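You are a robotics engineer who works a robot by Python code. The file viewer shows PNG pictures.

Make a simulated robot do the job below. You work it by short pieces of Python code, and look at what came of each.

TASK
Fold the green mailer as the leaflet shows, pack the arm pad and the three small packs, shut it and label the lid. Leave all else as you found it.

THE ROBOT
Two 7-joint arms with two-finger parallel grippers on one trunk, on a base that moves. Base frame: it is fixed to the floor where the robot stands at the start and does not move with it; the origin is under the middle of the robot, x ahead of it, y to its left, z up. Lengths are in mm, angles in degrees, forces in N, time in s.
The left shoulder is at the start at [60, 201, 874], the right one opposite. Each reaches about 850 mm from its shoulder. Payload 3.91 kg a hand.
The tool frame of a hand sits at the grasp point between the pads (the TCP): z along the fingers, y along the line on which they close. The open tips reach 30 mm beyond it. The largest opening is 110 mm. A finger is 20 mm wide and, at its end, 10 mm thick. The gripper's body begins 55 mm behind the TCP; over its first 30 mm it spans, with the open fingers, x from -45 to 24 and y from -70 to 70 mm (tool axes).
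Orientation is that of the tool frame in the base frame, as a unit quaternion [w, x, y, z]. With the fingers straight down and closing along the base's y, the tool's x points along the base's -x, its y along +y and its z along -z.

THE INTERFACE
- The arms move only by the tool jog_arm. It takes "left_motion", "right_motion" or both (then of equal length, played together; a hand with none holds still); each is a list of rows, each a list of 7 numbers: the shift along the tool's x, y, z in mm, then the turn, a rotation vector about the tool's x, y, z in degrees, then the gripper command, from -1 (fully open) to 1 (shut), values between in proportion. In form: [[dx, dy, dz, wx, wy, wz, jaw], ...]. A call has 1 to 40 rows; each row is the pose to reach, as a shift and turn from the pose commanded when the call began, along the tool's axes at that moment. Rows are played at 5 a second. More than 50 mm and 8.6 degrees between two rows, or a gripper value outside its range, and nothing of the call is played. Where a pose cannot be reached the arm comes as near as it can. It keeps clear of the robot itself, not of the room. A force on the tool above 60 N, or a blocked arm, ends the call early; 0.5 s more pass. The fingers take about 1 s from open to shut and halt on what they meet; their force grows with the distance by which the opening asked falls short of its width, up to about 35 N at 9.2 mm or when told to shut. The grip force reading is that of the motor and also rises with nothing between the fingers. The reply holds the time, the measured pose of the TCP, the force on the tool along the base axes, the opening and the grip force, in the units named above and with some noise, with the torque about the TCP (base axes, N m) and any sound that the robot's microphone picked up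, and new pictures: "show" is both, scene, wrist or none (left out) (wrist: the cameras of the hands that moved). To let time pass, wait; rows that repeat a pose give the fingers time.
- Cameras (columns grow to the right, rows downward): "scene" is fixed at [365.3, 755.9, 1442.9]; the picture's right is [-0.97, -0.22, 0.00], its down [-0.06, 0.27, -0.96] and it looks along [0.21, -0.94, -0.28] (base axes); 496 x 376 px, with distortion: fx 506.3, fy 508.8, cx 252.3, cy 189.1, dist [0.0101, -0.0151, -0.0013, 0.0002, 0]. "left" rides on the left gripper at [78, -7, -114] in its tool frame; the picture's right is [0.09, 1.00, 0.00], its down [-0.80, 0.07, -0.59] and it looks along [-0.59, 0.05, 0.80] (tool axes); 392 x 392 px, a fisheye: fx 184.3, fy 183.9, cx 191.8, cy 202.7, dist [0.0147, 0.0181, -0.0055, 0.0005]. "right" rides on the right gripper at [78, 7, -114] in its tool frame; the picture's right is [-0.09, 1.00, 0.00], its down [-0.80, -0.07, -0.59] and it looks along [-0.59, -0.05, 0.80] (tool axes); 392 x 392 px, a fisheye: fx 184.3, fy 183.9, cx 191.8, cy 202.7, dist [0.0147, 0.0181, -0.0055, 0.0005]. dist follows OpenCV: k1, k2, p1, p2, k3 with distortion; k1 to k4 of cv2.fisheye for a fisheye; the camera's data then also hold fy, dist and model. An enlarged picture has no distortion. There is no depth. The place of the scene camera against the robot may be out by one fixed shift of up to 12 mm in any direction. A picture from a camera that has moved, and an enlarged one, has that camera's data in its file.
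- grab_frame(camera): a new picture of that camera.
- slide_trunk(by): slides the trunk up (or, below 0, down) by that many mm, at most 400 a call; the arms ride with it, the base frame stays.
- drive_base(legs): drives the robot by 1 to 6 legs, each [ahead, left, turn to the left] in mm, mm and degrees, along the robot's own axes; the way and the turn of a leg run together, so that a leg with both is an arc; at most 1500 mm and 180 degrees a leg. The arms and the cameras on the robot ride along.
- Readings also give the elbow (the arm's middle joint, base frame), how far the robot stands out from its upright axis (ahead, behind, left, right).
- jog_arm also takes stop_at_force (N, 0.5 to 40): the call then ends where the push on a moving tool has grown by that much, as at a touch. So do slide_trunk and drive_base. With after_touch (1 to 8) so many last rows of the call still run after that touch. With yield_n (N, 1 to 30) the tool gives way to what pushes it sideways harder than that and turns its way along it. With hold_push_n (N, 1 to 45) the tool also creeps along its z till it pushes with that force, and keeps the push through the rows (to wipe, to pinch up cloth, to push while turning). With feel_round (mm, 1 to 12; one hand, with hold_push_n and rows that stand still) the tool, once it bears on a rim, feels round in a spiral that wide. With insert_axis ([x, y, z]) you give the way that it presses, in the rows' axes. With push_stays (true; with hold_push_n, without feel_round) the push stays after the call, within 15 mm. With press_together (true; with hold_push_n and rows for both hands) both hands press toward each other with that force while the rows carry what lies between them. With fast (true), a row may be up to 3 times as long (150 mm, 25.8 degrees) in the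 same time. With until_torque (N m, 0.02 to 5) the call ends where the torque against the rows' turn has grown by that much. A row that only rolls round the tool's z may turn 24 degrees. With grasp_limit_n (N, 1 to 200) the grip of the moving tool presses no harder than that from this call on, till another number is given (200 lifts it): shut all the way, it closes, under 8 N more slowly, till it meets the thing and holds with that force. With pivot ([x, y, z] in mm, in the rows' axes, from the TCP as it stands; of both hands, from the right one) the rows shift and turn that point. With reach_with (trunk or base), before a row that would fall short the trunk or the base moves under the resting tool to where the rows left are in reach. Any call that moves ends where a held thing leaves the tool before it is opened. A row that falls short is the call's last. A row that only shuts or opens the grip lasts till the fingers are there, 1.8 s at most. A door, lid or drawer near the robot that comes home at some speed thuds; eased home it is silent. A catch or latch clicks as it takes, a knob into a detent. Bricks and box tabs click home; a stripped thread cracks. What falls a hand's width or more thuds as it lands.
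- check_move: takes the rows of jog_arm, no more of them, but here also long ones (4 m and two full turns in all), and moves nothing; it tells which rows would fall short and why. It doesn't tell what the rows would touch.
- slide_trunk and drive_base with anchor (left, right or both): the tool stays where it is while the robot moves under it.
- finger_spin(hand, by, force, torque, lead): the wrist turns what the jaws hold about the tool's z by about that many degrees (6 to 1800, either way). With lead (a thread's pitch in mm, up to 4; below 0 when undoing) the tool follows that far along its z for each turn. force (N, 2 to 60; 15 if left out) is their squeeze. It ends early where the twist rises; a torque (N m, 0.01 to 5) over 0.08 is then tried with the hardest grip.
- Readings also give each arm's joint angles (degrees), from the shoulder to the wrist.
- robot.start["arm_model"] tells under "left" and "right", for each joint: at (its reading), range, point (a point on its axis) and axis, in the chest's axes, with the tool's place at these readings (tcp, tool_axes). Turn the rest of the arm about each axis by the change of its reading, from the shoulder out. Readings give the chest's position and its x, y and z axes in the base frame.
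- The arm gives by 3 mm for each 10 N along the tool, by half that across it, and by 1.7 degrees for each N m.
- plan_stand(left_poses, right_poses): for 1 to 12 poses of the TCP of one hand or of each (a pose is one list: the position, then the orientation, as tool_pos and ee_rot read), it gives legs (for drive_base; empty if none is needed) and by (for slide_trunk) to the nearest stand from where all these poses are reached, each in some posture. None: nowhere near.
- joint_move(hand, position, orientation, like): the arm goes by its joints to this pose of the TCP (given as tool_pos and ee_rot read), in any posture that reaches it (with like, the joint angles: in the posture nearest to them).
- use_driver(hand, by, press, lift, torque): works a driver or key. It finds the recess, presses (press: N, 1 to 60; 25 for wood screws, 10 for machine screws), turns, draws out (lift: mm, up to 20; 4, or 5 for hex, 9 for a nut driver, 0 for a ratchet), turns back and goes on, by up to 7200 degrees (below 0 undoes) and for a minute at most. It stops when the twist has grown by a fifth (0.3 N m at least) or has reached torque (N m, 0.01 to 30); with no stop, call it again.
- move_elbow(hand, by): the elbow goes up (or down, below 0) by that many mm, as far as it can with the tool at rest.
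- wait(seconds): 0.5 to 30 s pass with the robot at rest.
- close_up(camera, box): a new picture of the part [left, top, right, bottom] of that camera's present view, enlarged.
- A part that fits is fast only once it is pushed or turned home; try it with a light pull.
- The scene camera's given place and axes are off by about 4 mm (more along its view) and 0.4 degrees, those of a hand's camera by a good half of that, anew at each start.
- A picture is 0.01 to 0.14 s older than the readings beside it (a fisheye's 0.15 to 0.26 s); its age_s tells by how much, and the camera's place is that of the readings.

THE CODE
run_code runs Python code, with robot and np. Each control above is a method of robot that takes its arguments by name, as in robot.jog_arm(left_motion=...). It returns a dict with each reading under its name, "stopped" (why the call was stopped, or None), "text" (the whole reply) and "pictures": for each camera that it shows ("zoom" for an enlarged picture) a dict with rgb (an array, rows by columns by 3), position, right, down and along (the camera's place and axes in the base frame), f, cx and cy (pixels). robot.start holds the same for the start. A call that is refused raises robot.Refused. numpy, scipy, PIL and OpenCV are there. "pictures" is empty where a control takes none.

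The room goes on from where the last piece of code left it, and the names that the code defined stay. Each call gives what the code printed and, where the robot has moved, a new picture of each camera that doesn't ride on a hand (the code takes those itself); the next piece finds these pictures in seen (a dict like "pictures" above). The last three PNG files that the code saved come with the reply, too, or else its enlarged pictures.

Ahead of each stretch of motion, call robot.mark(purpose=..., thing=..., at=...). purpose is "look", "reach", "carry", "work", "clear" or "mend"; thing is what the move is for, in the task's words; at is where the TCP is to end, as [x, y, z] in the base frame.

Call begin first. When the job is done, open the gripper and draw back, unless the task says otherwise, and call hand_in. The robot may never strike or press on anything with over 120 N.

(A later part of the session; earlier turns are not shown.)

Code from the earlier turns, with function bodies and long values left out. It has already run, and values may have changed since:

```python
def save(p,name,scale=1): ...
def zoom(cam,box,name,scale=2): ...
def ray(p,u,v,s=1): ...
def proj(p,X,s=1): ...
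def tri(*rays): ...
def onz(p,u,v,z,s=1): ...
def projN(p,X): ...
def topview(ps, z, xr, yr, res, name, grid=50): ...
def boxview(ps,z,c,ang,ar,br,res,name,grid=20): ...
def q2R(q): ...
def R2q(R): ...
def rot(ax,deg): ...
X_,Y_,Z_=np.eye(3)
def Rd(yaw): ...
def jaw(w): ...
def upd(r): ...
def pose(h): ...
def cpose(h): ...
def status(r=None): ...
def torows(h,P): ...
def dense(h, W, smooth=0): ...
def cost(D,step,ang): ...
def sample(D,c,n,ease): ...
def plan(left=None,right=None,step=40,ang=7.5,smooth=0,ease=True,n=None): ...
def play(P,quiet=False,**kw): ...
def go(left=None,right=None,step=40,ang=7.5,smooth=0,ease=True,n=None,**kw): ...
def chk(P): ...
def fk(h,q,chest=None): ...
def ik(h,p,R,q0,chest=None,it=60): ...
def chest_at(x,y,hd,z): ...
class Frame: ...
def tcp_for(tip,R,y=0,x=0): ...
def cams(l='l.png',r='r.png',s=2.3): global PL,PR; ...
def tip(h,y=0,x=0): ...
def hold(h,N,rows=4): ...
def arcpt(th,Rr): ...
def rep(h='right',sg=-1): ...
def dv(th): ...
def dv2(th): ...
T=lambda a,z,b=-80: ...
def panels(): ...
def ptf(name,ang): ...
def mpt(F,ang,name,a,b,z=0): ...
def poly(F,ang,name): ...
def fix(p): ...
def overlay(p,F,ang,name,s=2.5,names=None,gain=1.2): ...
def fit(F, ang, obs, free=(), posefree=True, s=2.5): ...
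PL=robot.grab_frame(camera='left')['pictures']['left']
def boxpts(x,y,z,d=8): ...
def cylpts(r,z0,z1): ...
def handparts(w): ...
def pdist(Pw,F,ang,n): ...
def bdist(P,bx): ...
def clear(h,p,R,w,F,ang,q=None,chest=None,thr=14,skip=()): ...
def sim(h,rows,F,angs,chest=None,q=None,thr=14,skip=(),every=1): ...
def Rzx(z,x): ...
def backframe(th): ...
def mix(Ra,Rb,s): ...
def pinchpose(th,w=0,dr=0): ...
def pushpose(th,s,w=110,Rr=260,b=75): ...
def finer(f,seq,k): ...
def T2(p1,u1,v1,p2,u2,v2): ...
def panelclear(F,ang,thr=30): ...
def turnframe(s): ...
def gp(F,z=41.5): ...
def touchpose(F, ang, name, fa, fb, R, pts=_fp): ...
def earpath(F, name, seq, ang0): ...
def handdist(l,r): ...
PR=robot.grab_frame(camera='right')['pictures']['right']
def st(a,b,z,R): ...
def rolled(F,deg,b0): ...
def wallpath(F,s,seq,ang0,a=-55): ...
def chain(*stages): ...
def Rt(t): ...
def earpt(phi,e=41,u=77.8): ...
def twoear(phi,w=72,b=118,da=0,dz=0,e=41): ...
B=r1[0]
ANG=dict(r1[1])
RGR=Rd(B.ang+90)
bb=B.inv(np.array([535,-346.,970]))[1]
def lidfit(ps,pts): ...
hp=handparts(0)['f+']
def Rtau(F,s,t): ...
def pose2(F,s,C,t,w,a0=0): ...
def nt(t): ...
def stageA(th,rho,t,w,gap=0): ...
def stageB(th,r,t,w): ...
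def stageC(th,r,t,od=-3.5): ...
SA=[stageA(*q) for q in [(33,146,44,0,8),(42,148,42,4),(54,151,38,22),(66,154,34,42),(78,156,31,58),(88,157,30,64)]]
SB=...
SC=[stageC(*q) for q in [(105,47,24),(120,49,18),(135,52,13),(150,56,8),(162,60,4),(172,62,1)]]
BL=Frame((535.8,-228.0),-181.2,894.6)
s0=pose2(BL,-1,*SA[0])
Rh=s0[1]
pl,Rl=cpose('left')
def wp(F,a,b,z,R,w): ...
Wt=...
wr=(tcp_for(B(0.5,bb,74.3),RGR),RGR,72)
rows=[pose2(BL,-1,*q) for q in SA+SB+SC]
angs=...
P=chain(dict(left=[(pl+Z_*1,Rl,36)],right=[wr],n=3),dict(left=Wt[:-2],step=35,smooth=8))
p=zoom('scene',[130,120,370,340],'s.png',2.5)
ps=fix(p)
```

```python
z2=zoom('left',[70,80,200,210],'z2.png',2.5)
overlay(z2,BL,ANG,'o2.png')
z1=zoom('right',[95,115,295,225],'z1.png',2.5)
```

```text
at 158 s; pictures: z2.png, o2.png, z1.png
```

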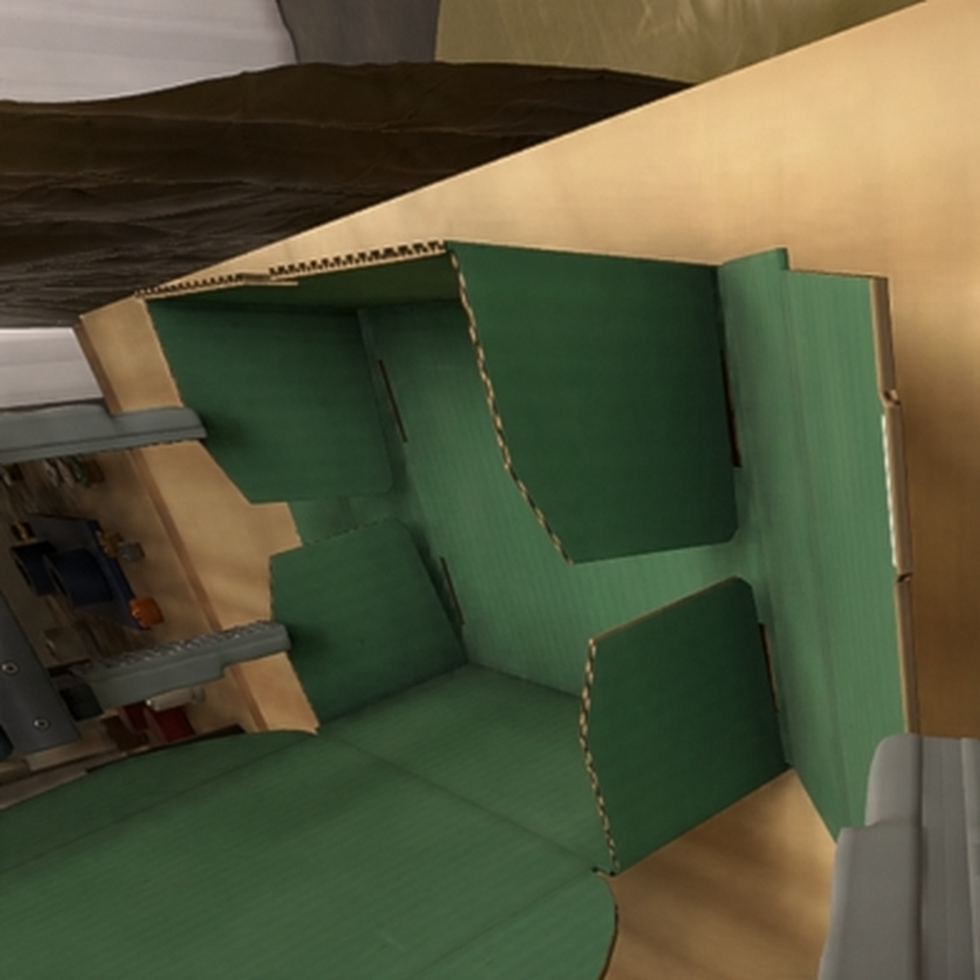

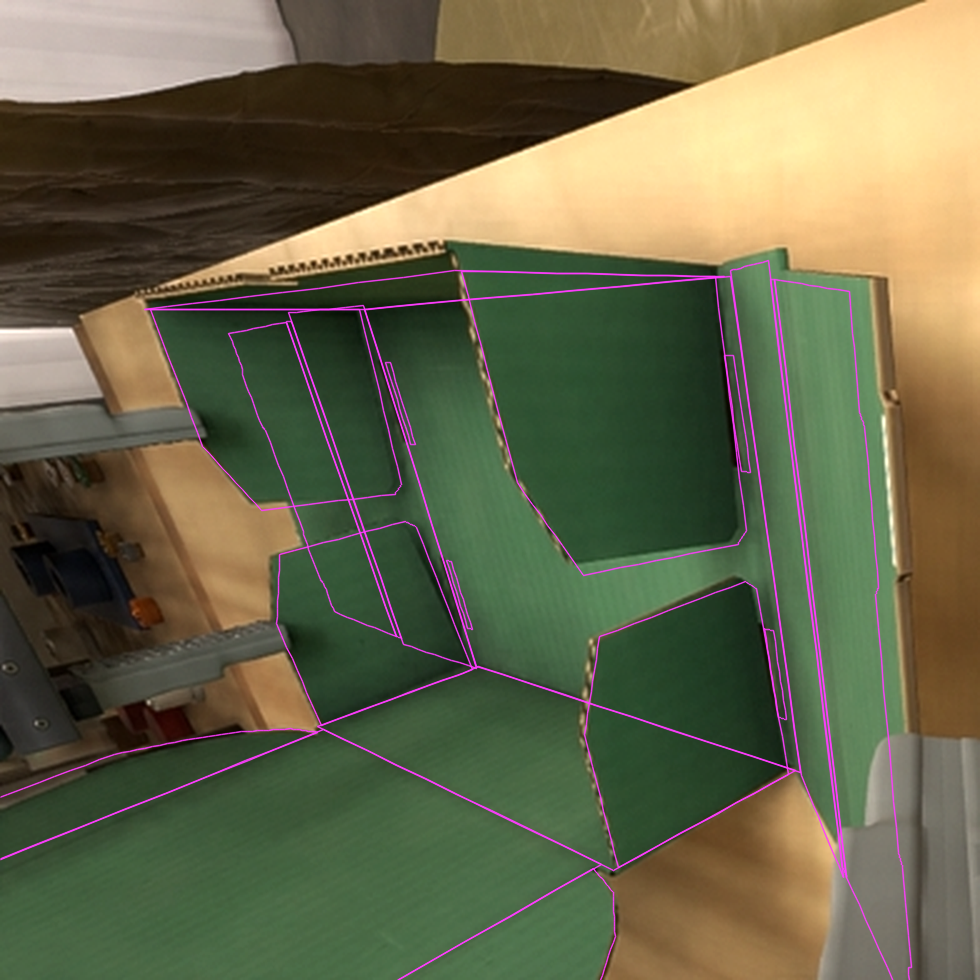

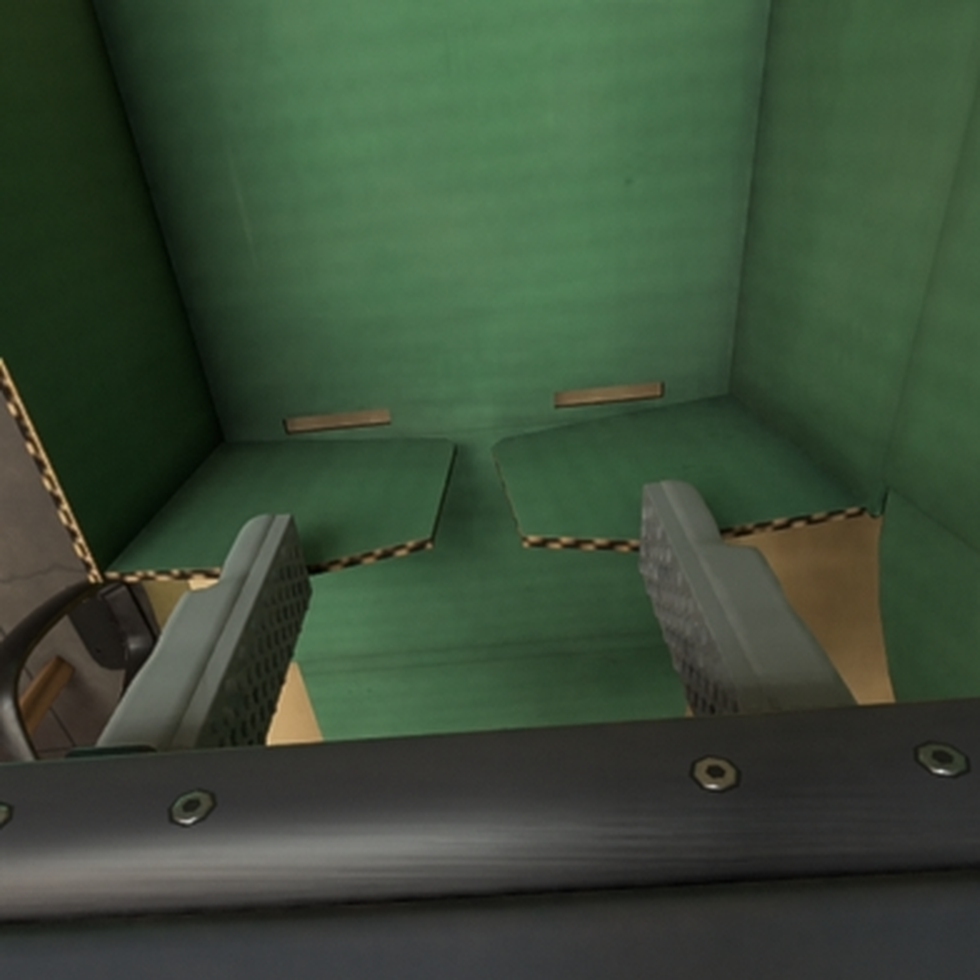

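```python
obs=[(z2,453,252,'front',158,-117),(z2,146,298,'front',158,117),(z2,570,561,'earfR',140.7,-188.5),(z2,509,467,'earfR',154.2,-163),(z2,593,641,'earbR',-140.7,-188.5),(z2,616,872,'earbR',-156.2,-117),
 (z2,393,401,'base',40.5,113.7),(z2,453,592,'base',-40.5,113.7),(z2,469,662,'base',-76.7,117),(z2,358,309,'base',76.7,117),(z2,790,768,'base',-77,-119),(z2,717,268,'base',77,-119),(z2,780,249,'outR',78,-203.7),(z2,872,279,'inR',71.5,-286),(z2,251,501,'earfL',140.7,188.5),(z2,272,557,'earbL',-140.7,188.5),(z2,320,728,'earbL',-156.2,117)]
r1=fit(BL,ANG,obs,free=('back','front','earfR','earbR','outR','earfL','earbL'))
obs=[(z1,337,420,'base',40.5,113.7),(z1,609,395,'base',-40.5,113.7),(z1,222,441,'base',76.7,117),(z1,730,394,'base',-76.7,117),(z1,103,572,'earfL',156.2,117),(z1,864,508,'earbL',-156.2,117),(z1,433,540,'earfL',140.7,188.5),(z1,523,537,'earbL',-140.7,188.5)]
r2=fit(B,ANG,obs,free=('back','front','earfL','earbL'))
```

```text
fit [ 534.5 -231.5  894.6] -181.19 {'back': 84.8, 'front': 85.2, 'earfR': 86.3, 'earbR': 85.7, 'outR': 31.5, 'earfL': 87.8, 'earbL': 87.8} res [2.4 2.8 0.7 1.  0.9 1.4 1.2 1.1 2.4 2.4 0.8 0.8 1.5 0.7 0.5 0.5 0.5]
fit [ 535.3 -226.6  894.6] -180.98 {'back': 85.7, 'front': 86.3, 'earfL': 87.0, 'earbL': 86.4} res [0.5 0.5 0.4 0.7 0.8 1.1 0.  0.6]
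at 158 s; pictures: none, as the robot has not moved
```

```python
BL=Frame((535.0,-230.0),-181.1,894.6)
SA[0]=stageA(30,146,44,0,7)
rows=[pose2(BL,-1,*q) for q in SA]
Rh=rows[0][1]
robot.mark(purpose='work',thing='green mailer: left side wall up',at=np.round(rows[-1][0],0).tolist())
wr=(cpose('right')[0],cpose('right')[1],65)
P=chain(dict(left=[wp(BL,0,-289,84,Rh,0),rows[0]],step=18,smooth=5),dict(left=rows[1:4],step=16,smooth=3))
P['right']=[wr]*len(P['left'])
r=play(P)
ANG.update(outR=66,back=88,front=88,earfR=86,earbR=86)
cams(None,None); overlay(PL,BL,ANG,'ol.png')
z1=zoom('right',[95,115,295,225],'z1.png',2.5)
```

```text
t 161.2 stopped: None ['stops so far: 1']
l [ 539.6   -6.  1042.7] z [-0.009, -0.562, -0.827] F [0.5, -0.6, 0.3] T [0.04, 0.05, 0.01] w 41.9 0.1 q [35.0, 40.0, 35.0, 83.0, -9.0, 64.0, -4.0] el [259.0, 173.0, 1334.0]
r [ 532.2 -345.9 1002.7] z [0.008, -0.011, -1.0] F [0.1, -1.3, 7.8] T [-0.04, 0.06, 0.01] w 65.2 0.0 q [-45.0, 55.0, -51.0, 88.0, 23.0, 55.0, 85.0] el [272.0, -315.0, 1389.0]
at 161 s; pictures: scene, ol.png, z1.png
```

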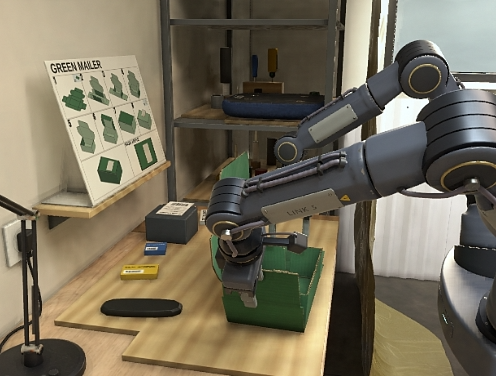

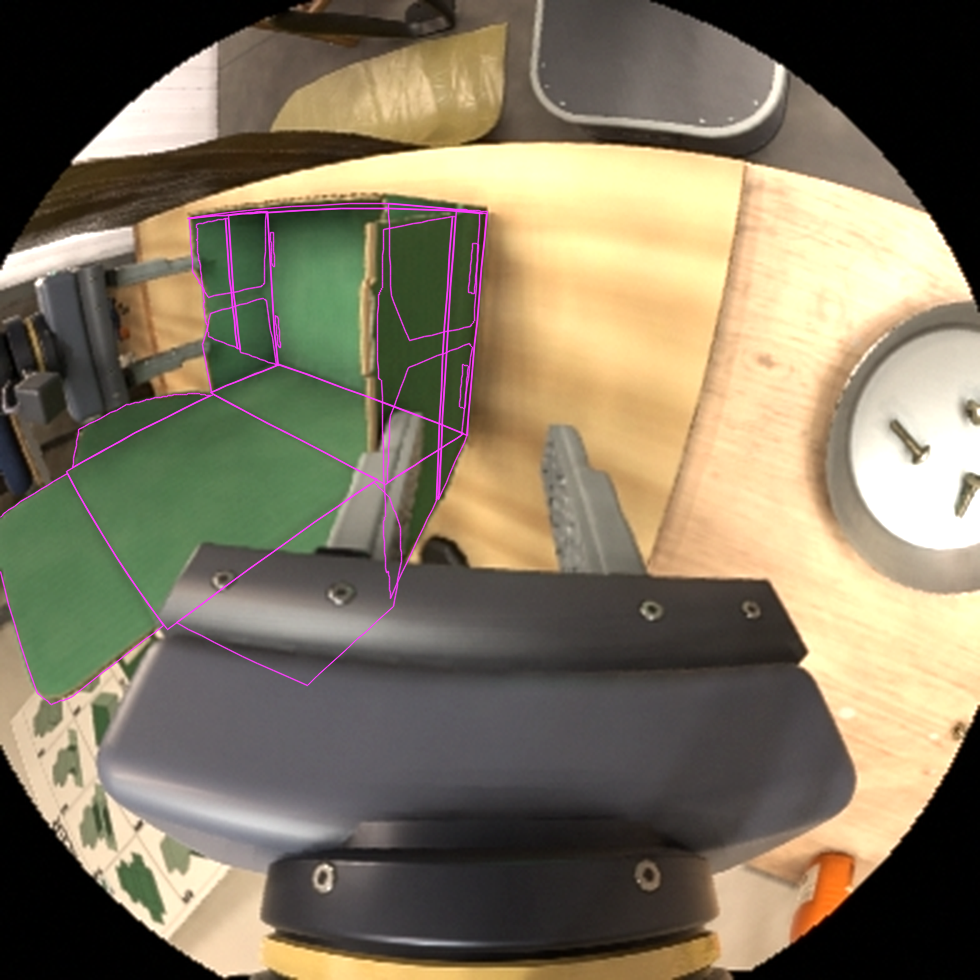

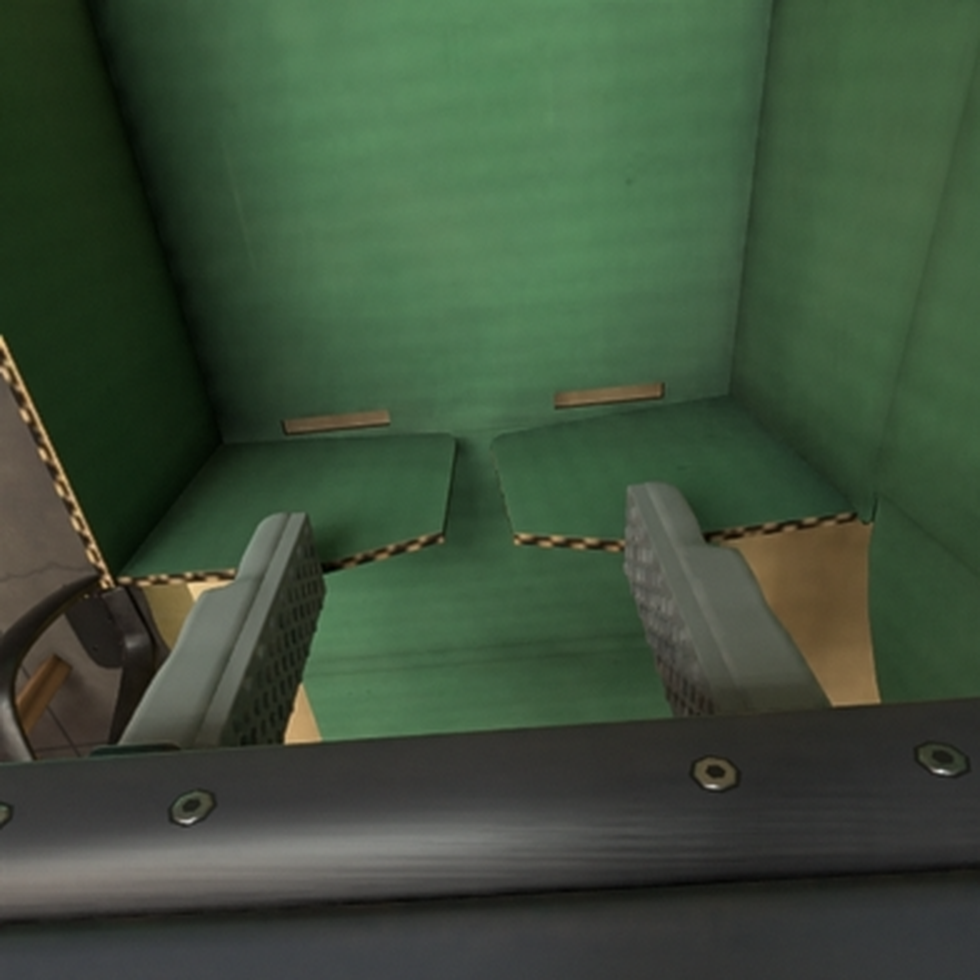

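```python
r=play(plan(left=rows[4:],step=11,smooth=2))
ANG.update(outR=89,earfR=90,earbR=90)
cams(None,None); overlay(PL,BL,ANG,'ol.png'); overlay(PR,B,ANG,'or.png')
p=zoom('scene',[180,180,360,350],'s.png',2.5); ps=fix(p)
```

```text
t 162.7 stopped: None ['stops so far: 1']
l [ 538.   -52.  1056.7] z [-0.009, -0.5, -0.866] F [0.6, 0.6, 0.5] T [0.01, 0.03, -0.02] w 63.4 0.1 q [26.0, 38.0, 33.0, 86.0, -11.0, 62.0, 5.0] el [266.0, 149.0, 1352.0]
r [ 532.2 -345.9 1002.7] z [0.008, -0.011, -1.0] F [-0.3, -0.6, 7.2] T [-0.07, 0.02, 0.02] w 65.3 0.0 q [-45.0, 55.0, -51.0, 89.0, 23.0, 55.0, 85.0] el [272.0, -315.0, 1389.0]
at 163 s; pictures: scene, ol.png, or.png, s.png
```

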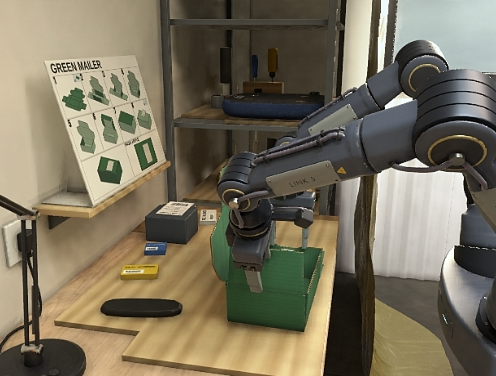

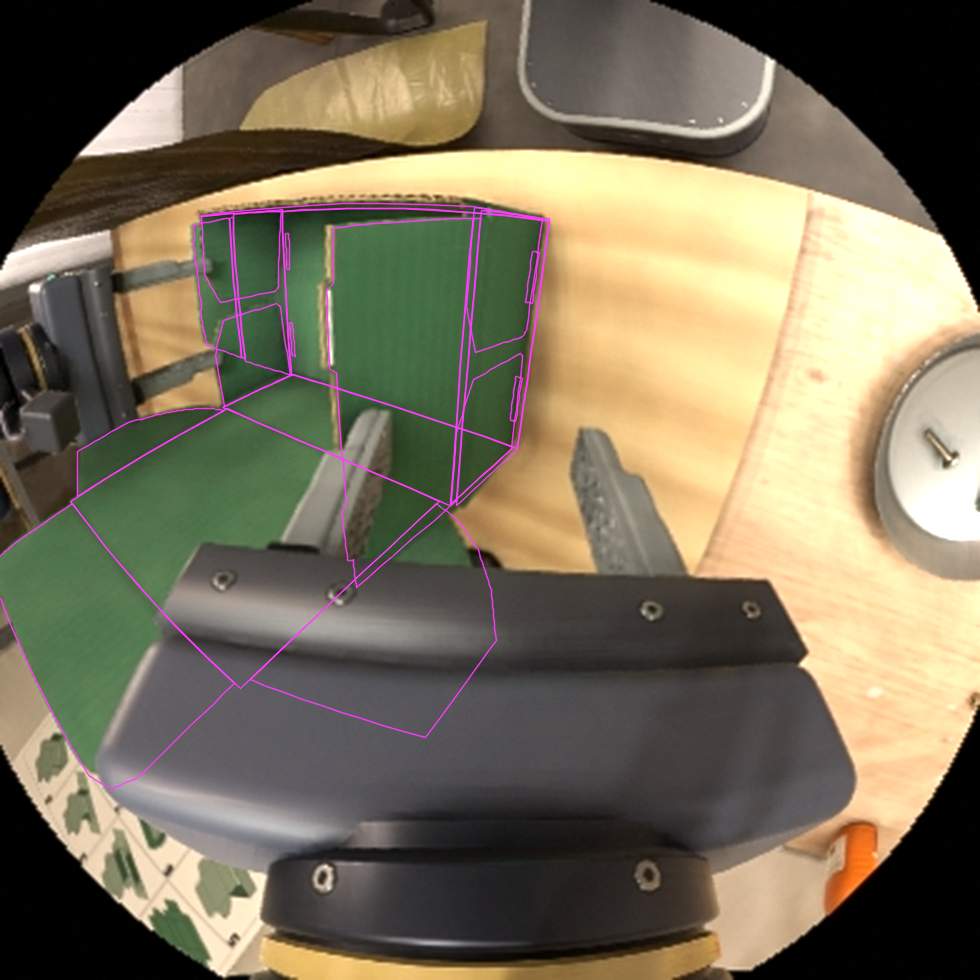

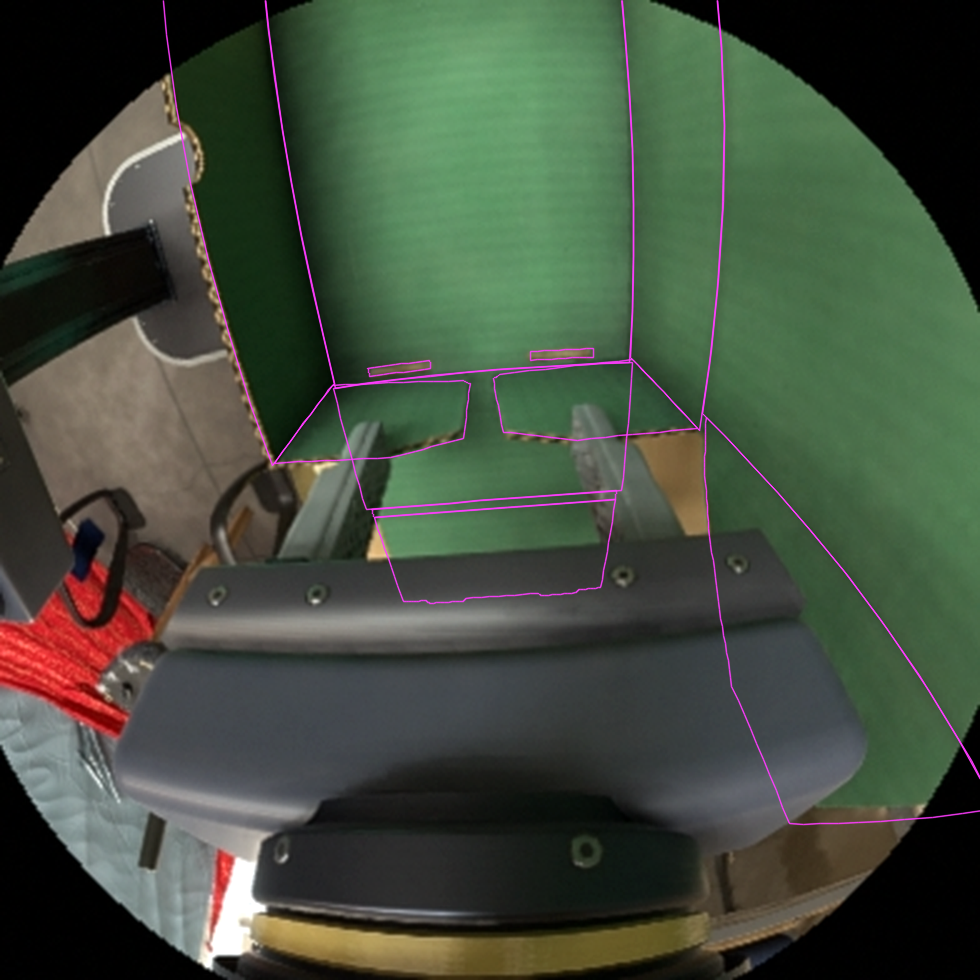

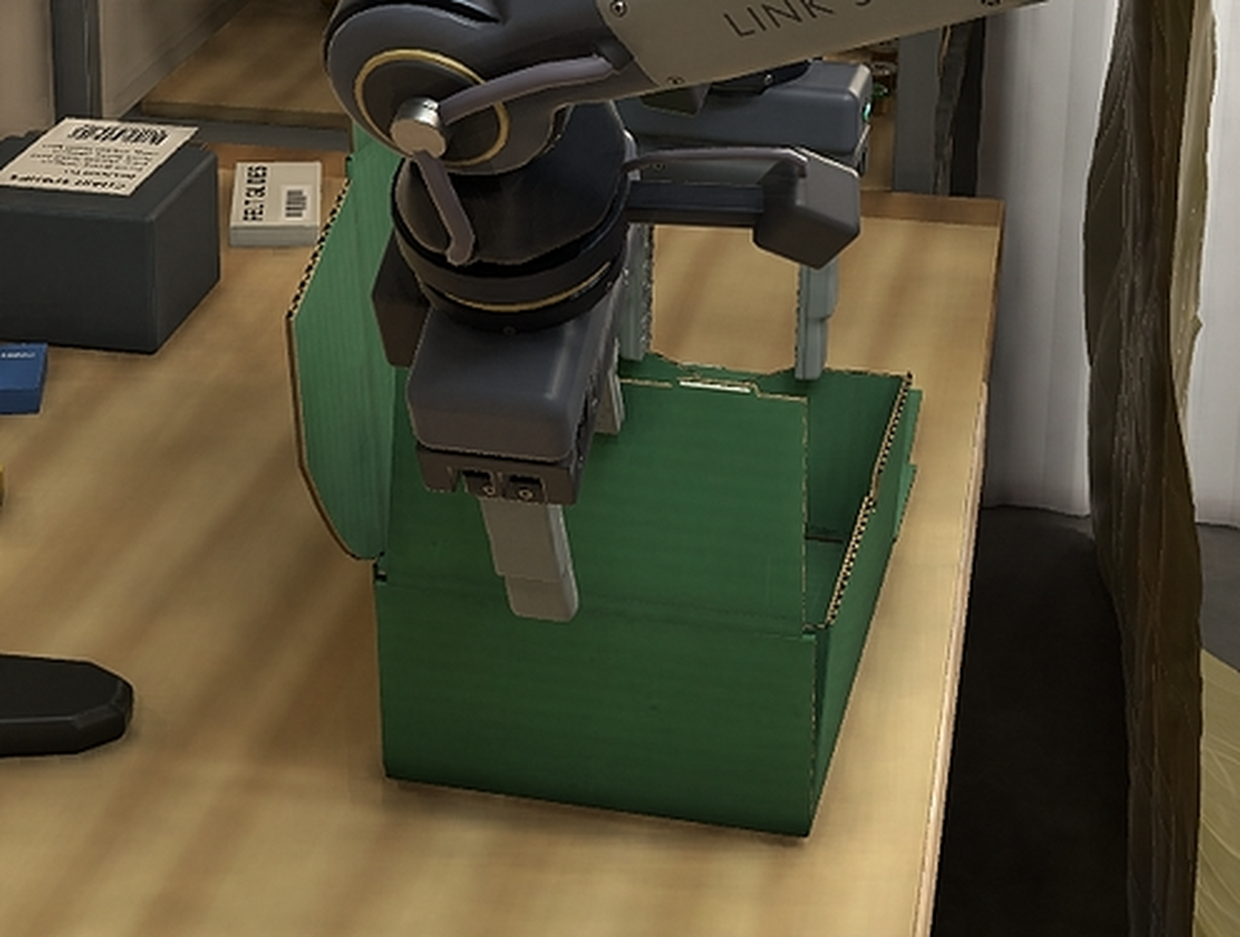

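```python
rowsB=[pose2(BL,-1,*q) for q in SB]; rowsC=[pose2(BL,-1,*q) for q in SC]
robot.mark(purpose='work',thing='green mailer: left inner wall rolled down',at=np.round(rowsC[-1][0],0).tolist())
r=play(plan(left=rowsB[:5],step=9,smooth=2))
ANG.update(outR=90,spineR=59)
cams(None,None); overlay(PL,BL,ANG,'ol.png')
p=zoom('scene',[180,180,360,350],'s.png',2.5); ps=fix(p)
```

```text
t 165.2 stopped: None ['stops so far: 1']
l [ 537.1 -114.8 1017.1] z [-0.011, -0.506, -0.863] F [-0.1, -1.0, 3.0] T [-0.17, -0.01, 0.02] w 63.7 1.1 q [20.0, 43.0, 31.0, 89.0, -13.0, 52.0, 10.0] el [295.0, 126.0, 1337.0]
r [ 532.2 -345.4 1002.7] z [0.008, -0.009, -1.0] F [-0.1, 0.1, 8.0] T [-0.03, 0.01, 0.0] w 65.3 0.1 q [-45.0, 55.0, -51.0, 88.0, 23.0, 55.0, 85.0] el [272.0, -315.0, 1389.0]
at 165 s; pictures: scene, ol.png, s.png
```

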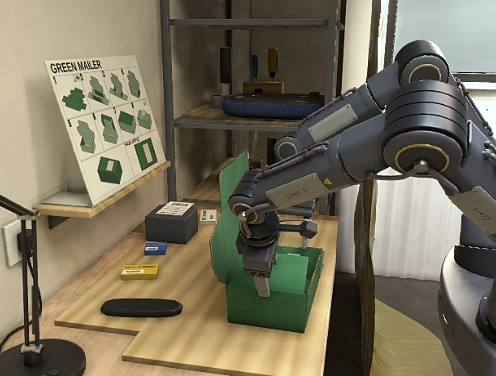

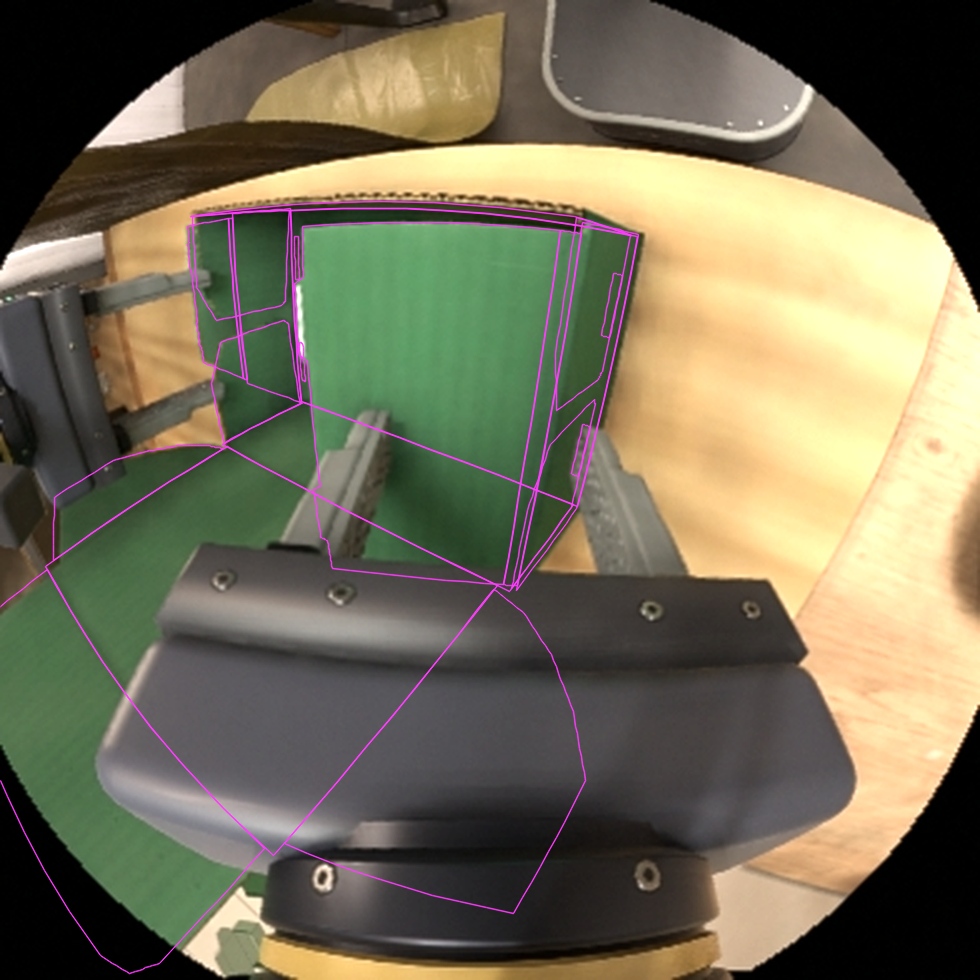

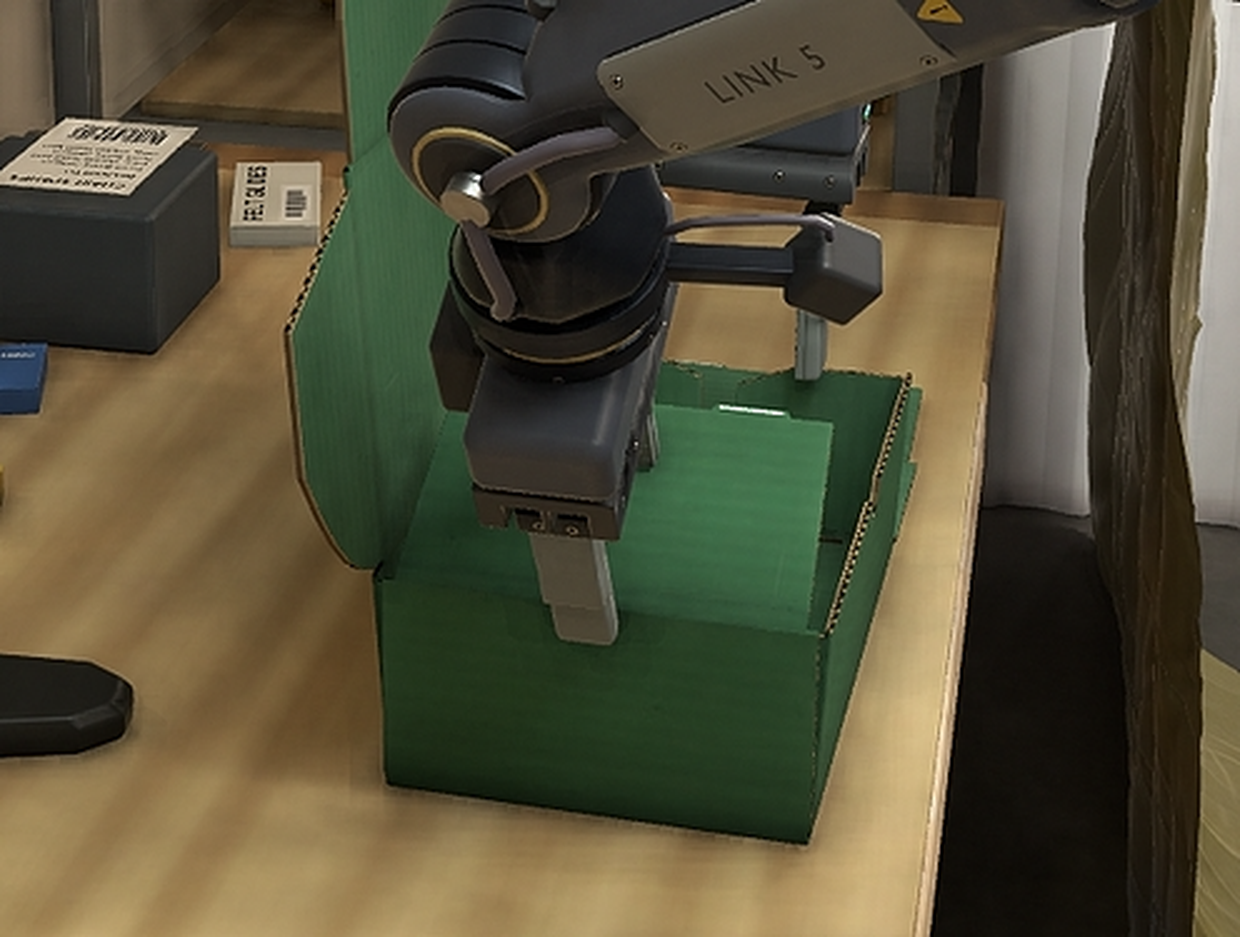

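```python
r=play(plan(left=rowsB[5:]+rowsC[:2],step=8,smooth=2,ang=3))
ANG.update(outR=90,spineR=90,inR=30)
cams(None,None); overlay(PL,BL,ANG,'ol.png')
p=zoom('scene',[180,180,360,350],'s.png',2.5); ps=fix(p)
```

```text
t 167.5 stopped: None ['stops so far: 1']
l [ 536.6 -125.7  976. ] z [-0.005, -0.308, -0.951] F [0.0, 1.8, 3.6] T [0.04, 0.01, 0.02] w 55.0 1.7 q [9.0, 46.0, 22.0, 90.0, -24.0, 49.0, 22.0] el [319.0, 85.0, 1340.0]
r [ 532.1 -345.8 1002.6] z [0.008, -0.011, -1.0] F [0.1, -0.4, 7.7] T [-0.04, 0.02, 0.0] w 65.3 0.1 q [-45.0, 55.0, -51.0, 89.0, 23.0, 55.0, 85.0] el [273.0, -316.0, 1385.0]
at 167 s; pictures: scene, ol.png, s.png
```

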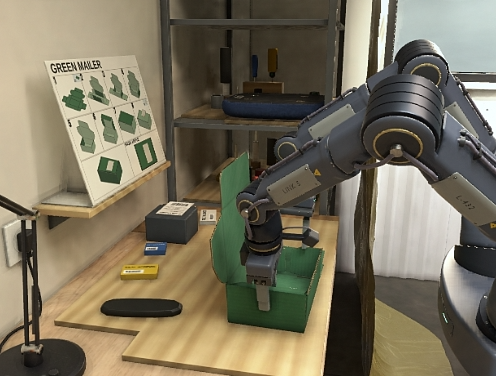

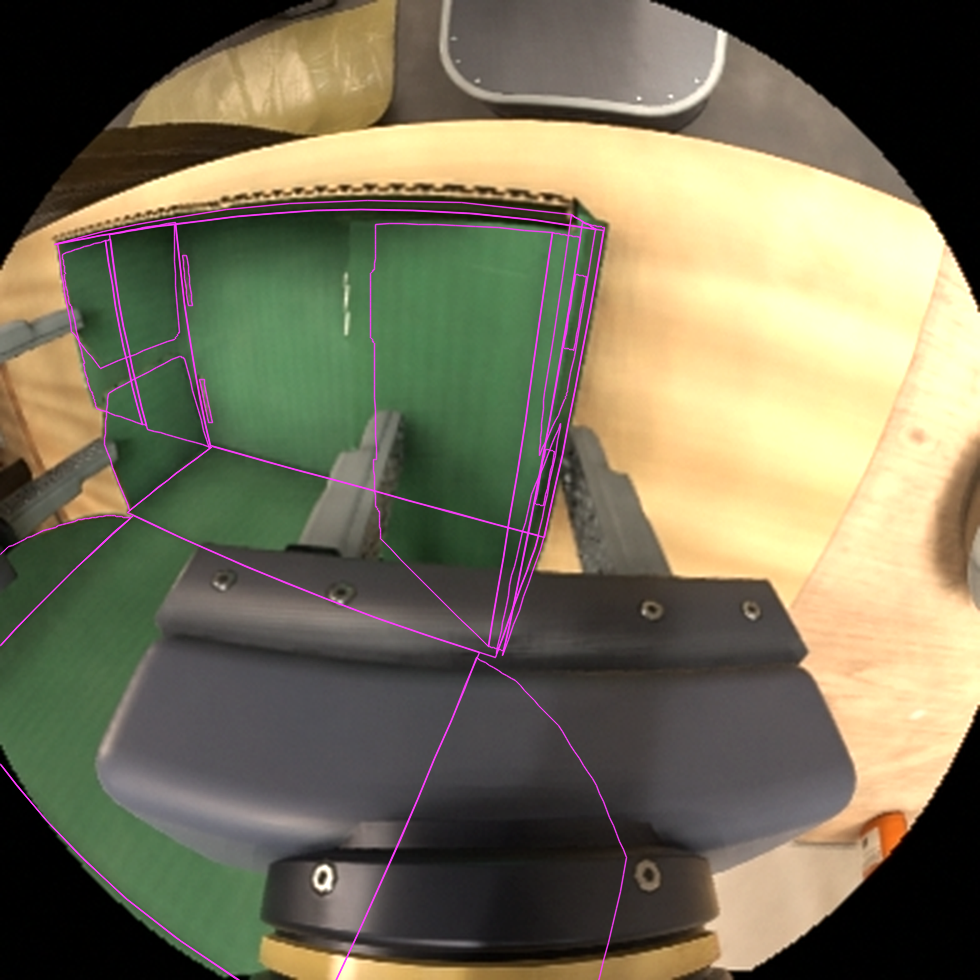

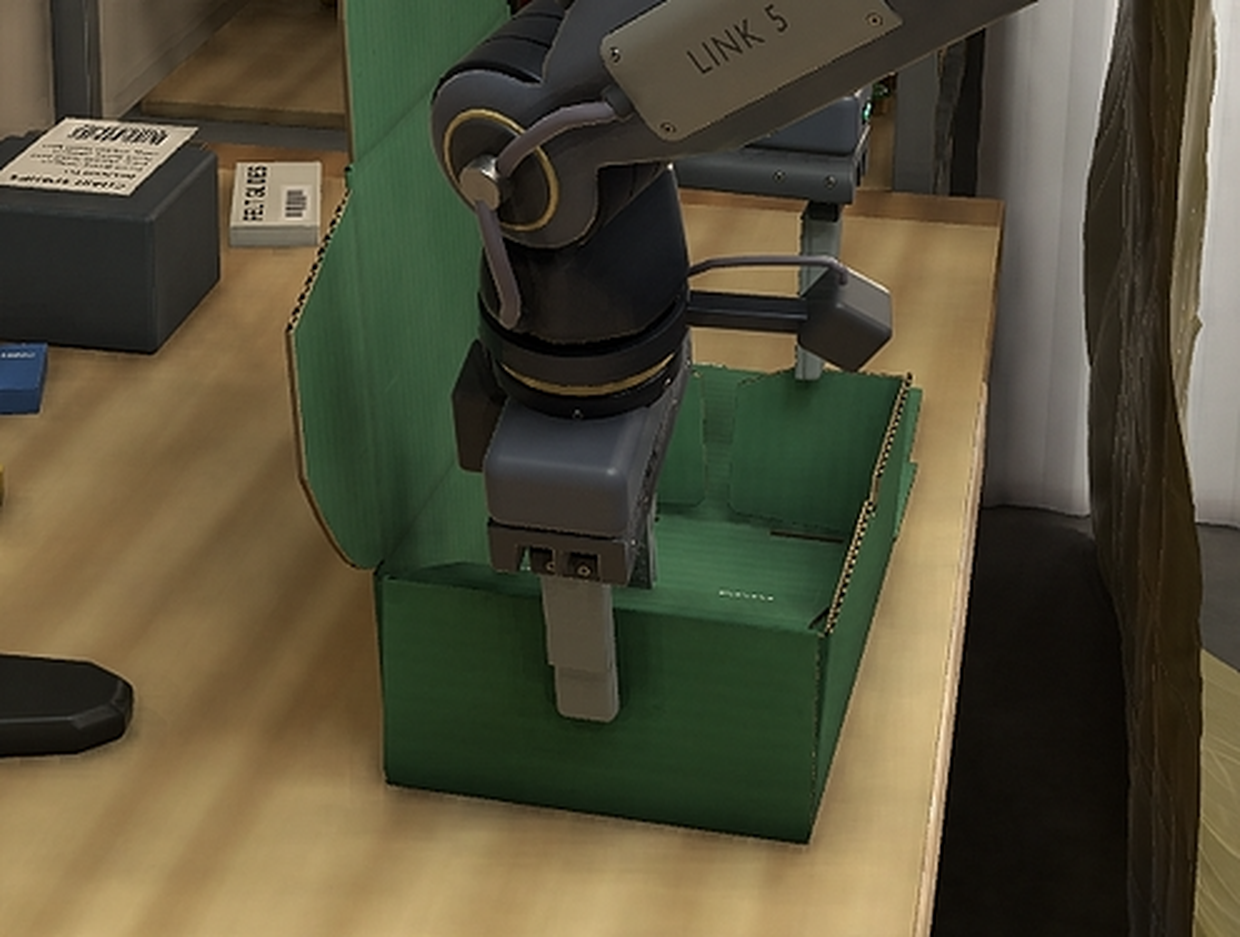

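```python
r=play(plan(left=rowsC[2:5],step=5,smooth=1,ang=2))
print(r['text'][:600])
ANG.update(outR=90,spineR=90,inR=72)
cams(None,None); overlay(PL,BL,ANG,'ol.png')
z2=zoom('left',[130,60,290,220],'z2.png',2.5)
```

```text
t 170.0 stopped: None ['stops so far: 1']
l [ 536.5 -122.2  949.2] z [-0.001, -0.074, -0.997] F [0.3, -2.0, 0.5] T [-0.02, 0.0, 0.03] w 35.8 1.4 q [-2.0, 49.0, 12.0, 89.0, -33.0, 50.0, 32.0] el [333.0, 36.0, 1347.0]
r [ 531.9 -346.  1002.6] z [0.008, -0.009, -1.0] F [0.6, 0.5, 8.6] T [-0.04, -0.01, 0.0] w 65.2 0.0 q [-45.0, 55.0, -51.0, 89.0, 23.0, 55.0, 85.0] el [273.0, -315.0, 1384.0]
time: 170.0
left_tool_pos: [536.5, -122.2, 949.2]
left_ee_rot: [0.0, 0.009, 0.999, -0.037]
left_force: [0.3, -2.0, 0.5]
left_torque: [-0.02, 0.0, 0.03]
left_width: 35.8
left_finger_force: 1.4
left_joint angles: [-2.0, 49.2, 11.8, 89.2, -32.8, 49.9, 32.1]
left_elbow: [333.4, 35.6, 1347.3]
right_tool_pos: [531.9, -346.0, 1002.6]
right_ee_rot: [0.006, 0.714, 0.7, 0.0]
right_force: [0.6, 0.5, 8.6]
right_torque: [-0.04, -0.01, 0.0]
right_width: 65.2
right_finger_force: 0.0
right_joint angles: [-45.0, 54.9, -50.7, 88.7, 23.2, 54.8, 85.4]
right_elbow: [273.2, -315.1, 1384.0]
left joints allow a turn
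at 170 s; pictures: scene, ol.png, z2.png
```

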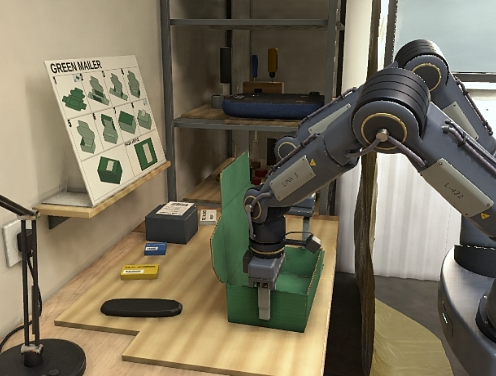

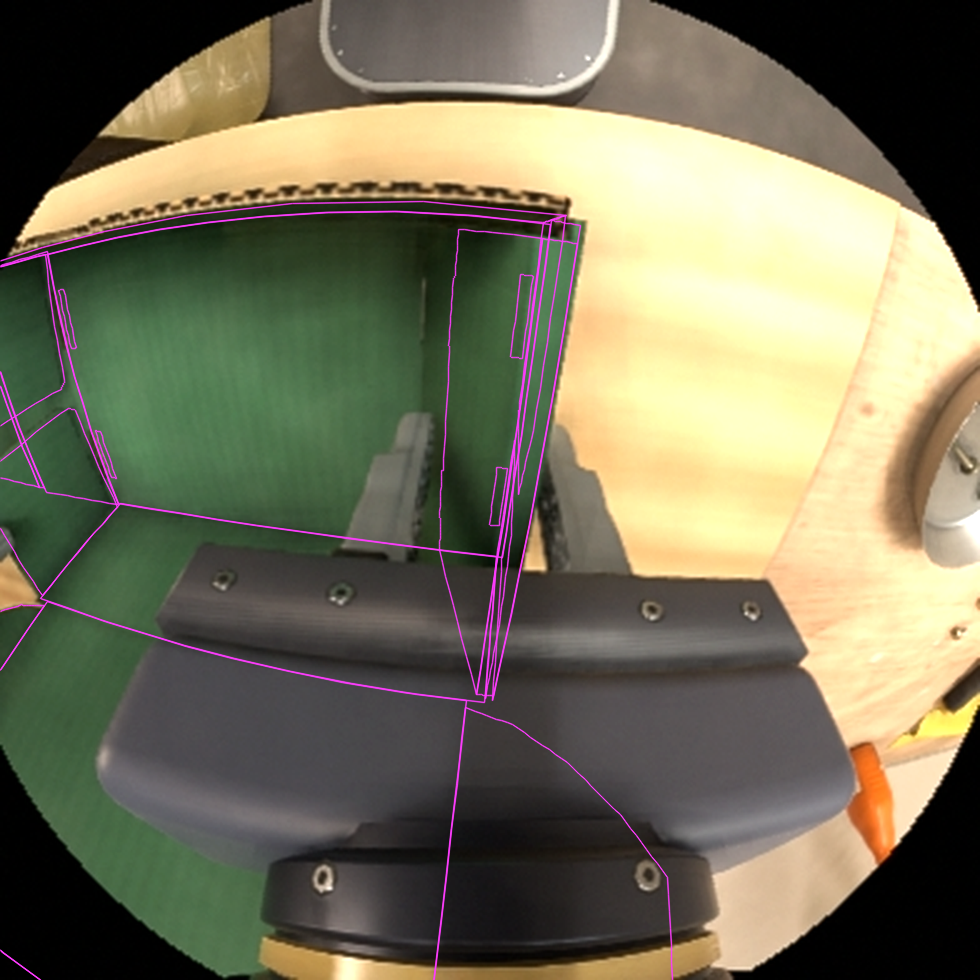

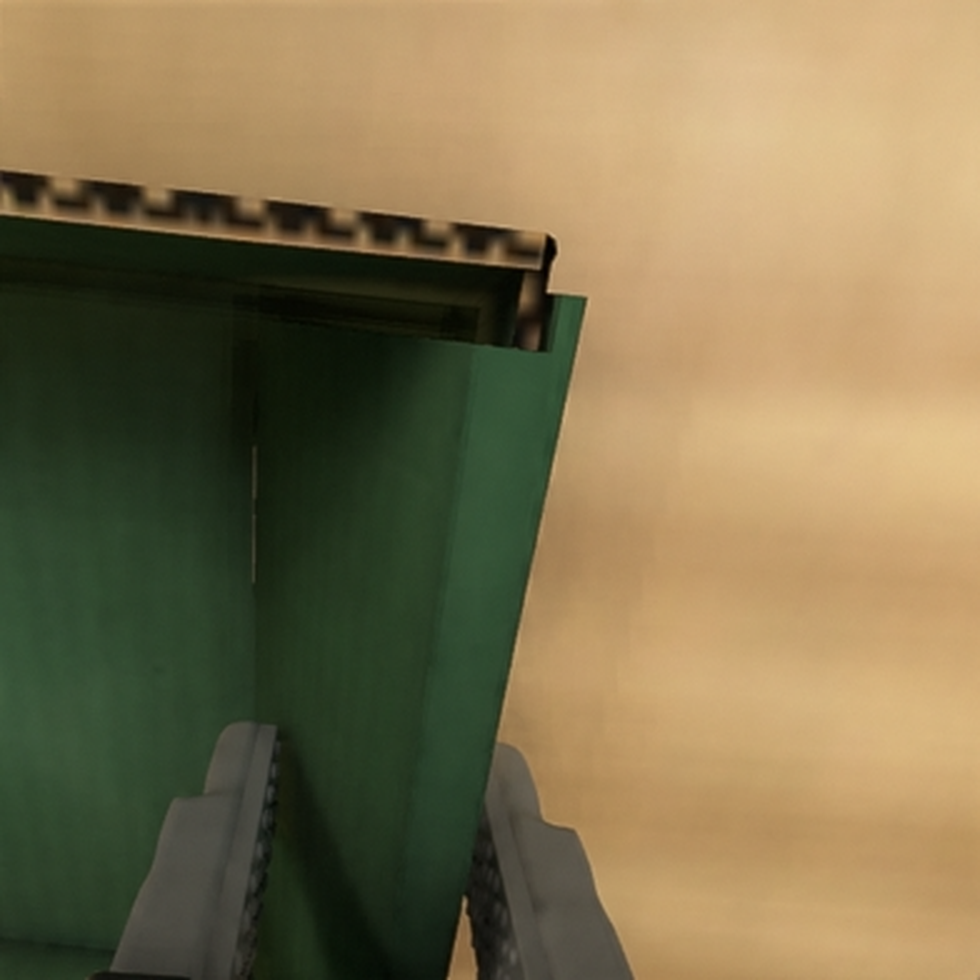

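```python
def lead(P,k=2):
    for h,v in P.items():
        ws=[x[2] for x in v]; ws=ws[k:]+[ws[-1]]*k
        P[h]=[(x[0],x[1],w) for x,w in zip(v,ws)]
    return P
fin=pose2(BL,-1,(3.2,19.5),0,7)
P=lead(plan(left=[rowsC[5],fin],n=9),1)
P['left']+= [P['left'][-1]]*2
r=play(P)
print([l for l in r['text'].split('\n') if 'sound' in l or 'click' in l])
cams(None,None)
z2=zoom('left',[130,60,290,220],'z2.png',2.5)
```

```text
t 172.3 stopped: None ['left_mean force: [-4.53, -6.49, 12.05]', 'right_mean force: [0.05, 0.29, 7.65]', 'stops so far: 1']
l [ 537.1 -120.7  950.8] z [0.002, -0.034, -0.999] F [-3.9, -6.1, 12.4] T [-0.91, 0.08, 0.03] w 23.4 34.7 q [-4.0, 50.0, 10.0, 89.0, -34.0, 51.0, 33.0] el [334.0, 29.0, 1346.0]
r [ 531.7 -346.4 1002.2] z [0.008, -0.009, -1.0] F [-0.5, -0.2, 7.4] T [-0.06, 0.02, 0.02] w 65.5 0.1 q [-45.0, 55.0, -51.0, 88.0, 23.0, 55.0, 85.0] el [275.0, -314.0, 1382.0]
[]
at 172 s; pictures: scene, z2.png
```

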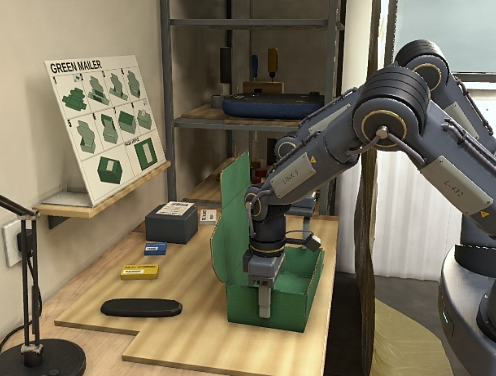

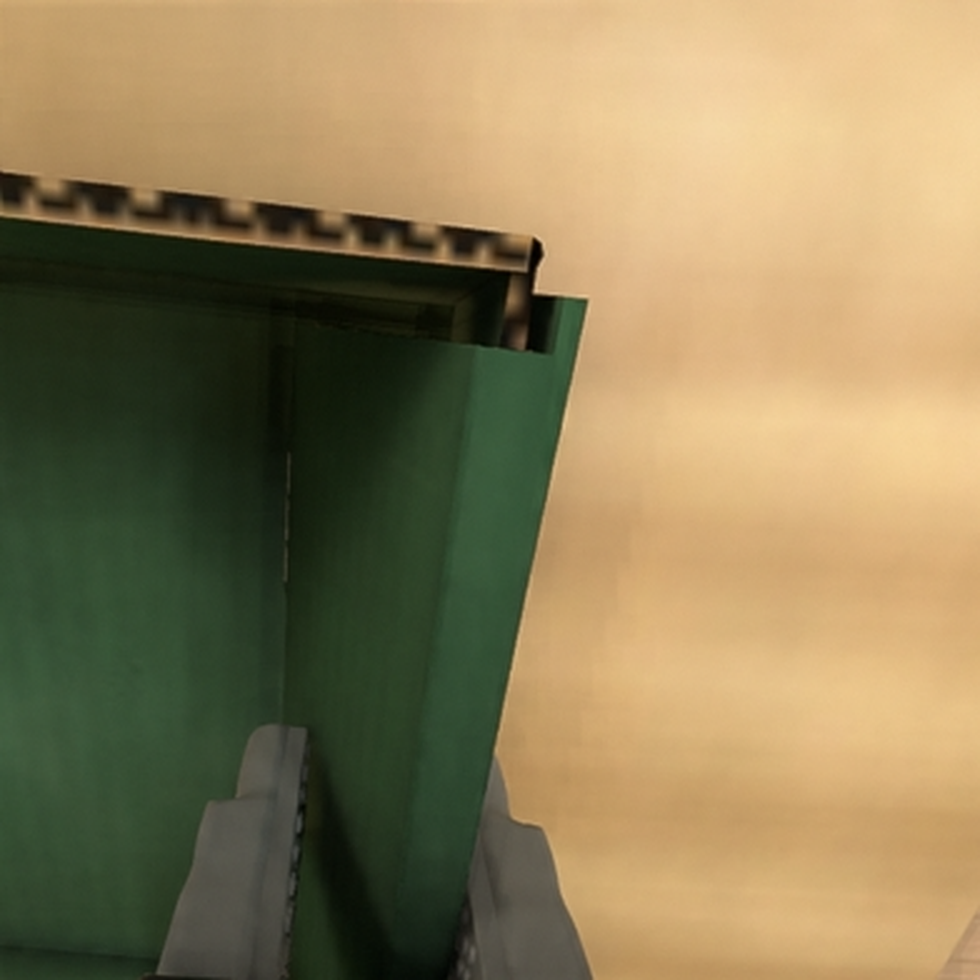

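```python
print(np.round(BL.inv(tip('left')),1))
w=pose2(BL,-1,(6.5,28),4,0)
P=plan(left=[w],n=5); P['left']=[(p_,R_,0) for p_,R_,_ in P['left']]; P['left']+=[P['left'][-1]]*2
r=play(P)
print([l for l in r['text'].split('\n') if 'sound' in l or 'click' in l])
print(np.round(BL.inv(tip('left')),1))
z2=zoom('left',[130,60,290,220],'z2.png',2.5)
```

```text
[  -0.1 -108.3   26.2]
t 174.0 stopped: None ['left_mean force: [-0.15, 3.75, 0.64]', 'right_mean force: [0.32, -0.88, 5.64]', 'stops so far: 1']
l [ 536.9 -114.9  953.5] z [-0.001, -0.074, -0.997] F [-0.1, 4.1, -0.5] T [-0.08, 0.01, -0.06] w 13.6 28.9 q [-1.0, 48.0, 12.0, 89.0, -32.0, 51.0, 31.0] el [332.0, 40.0, 1349.0]
r [ 532.1 -346.1 1002. ] z [0.007, -0.013, -1.0] F [1.1, -0.7, 6.2] T [-0.05, 0.01, 0.01] w 65.0 0.2 q [-45.0, 55.0, -51.0, 89.0, 23.0, 55.0, 85.0] el [272.0, -317.0, 1384.0]
[]
[   0.3 -112.9   29. ]
at 174 s; pictures: scene, z2.png
```

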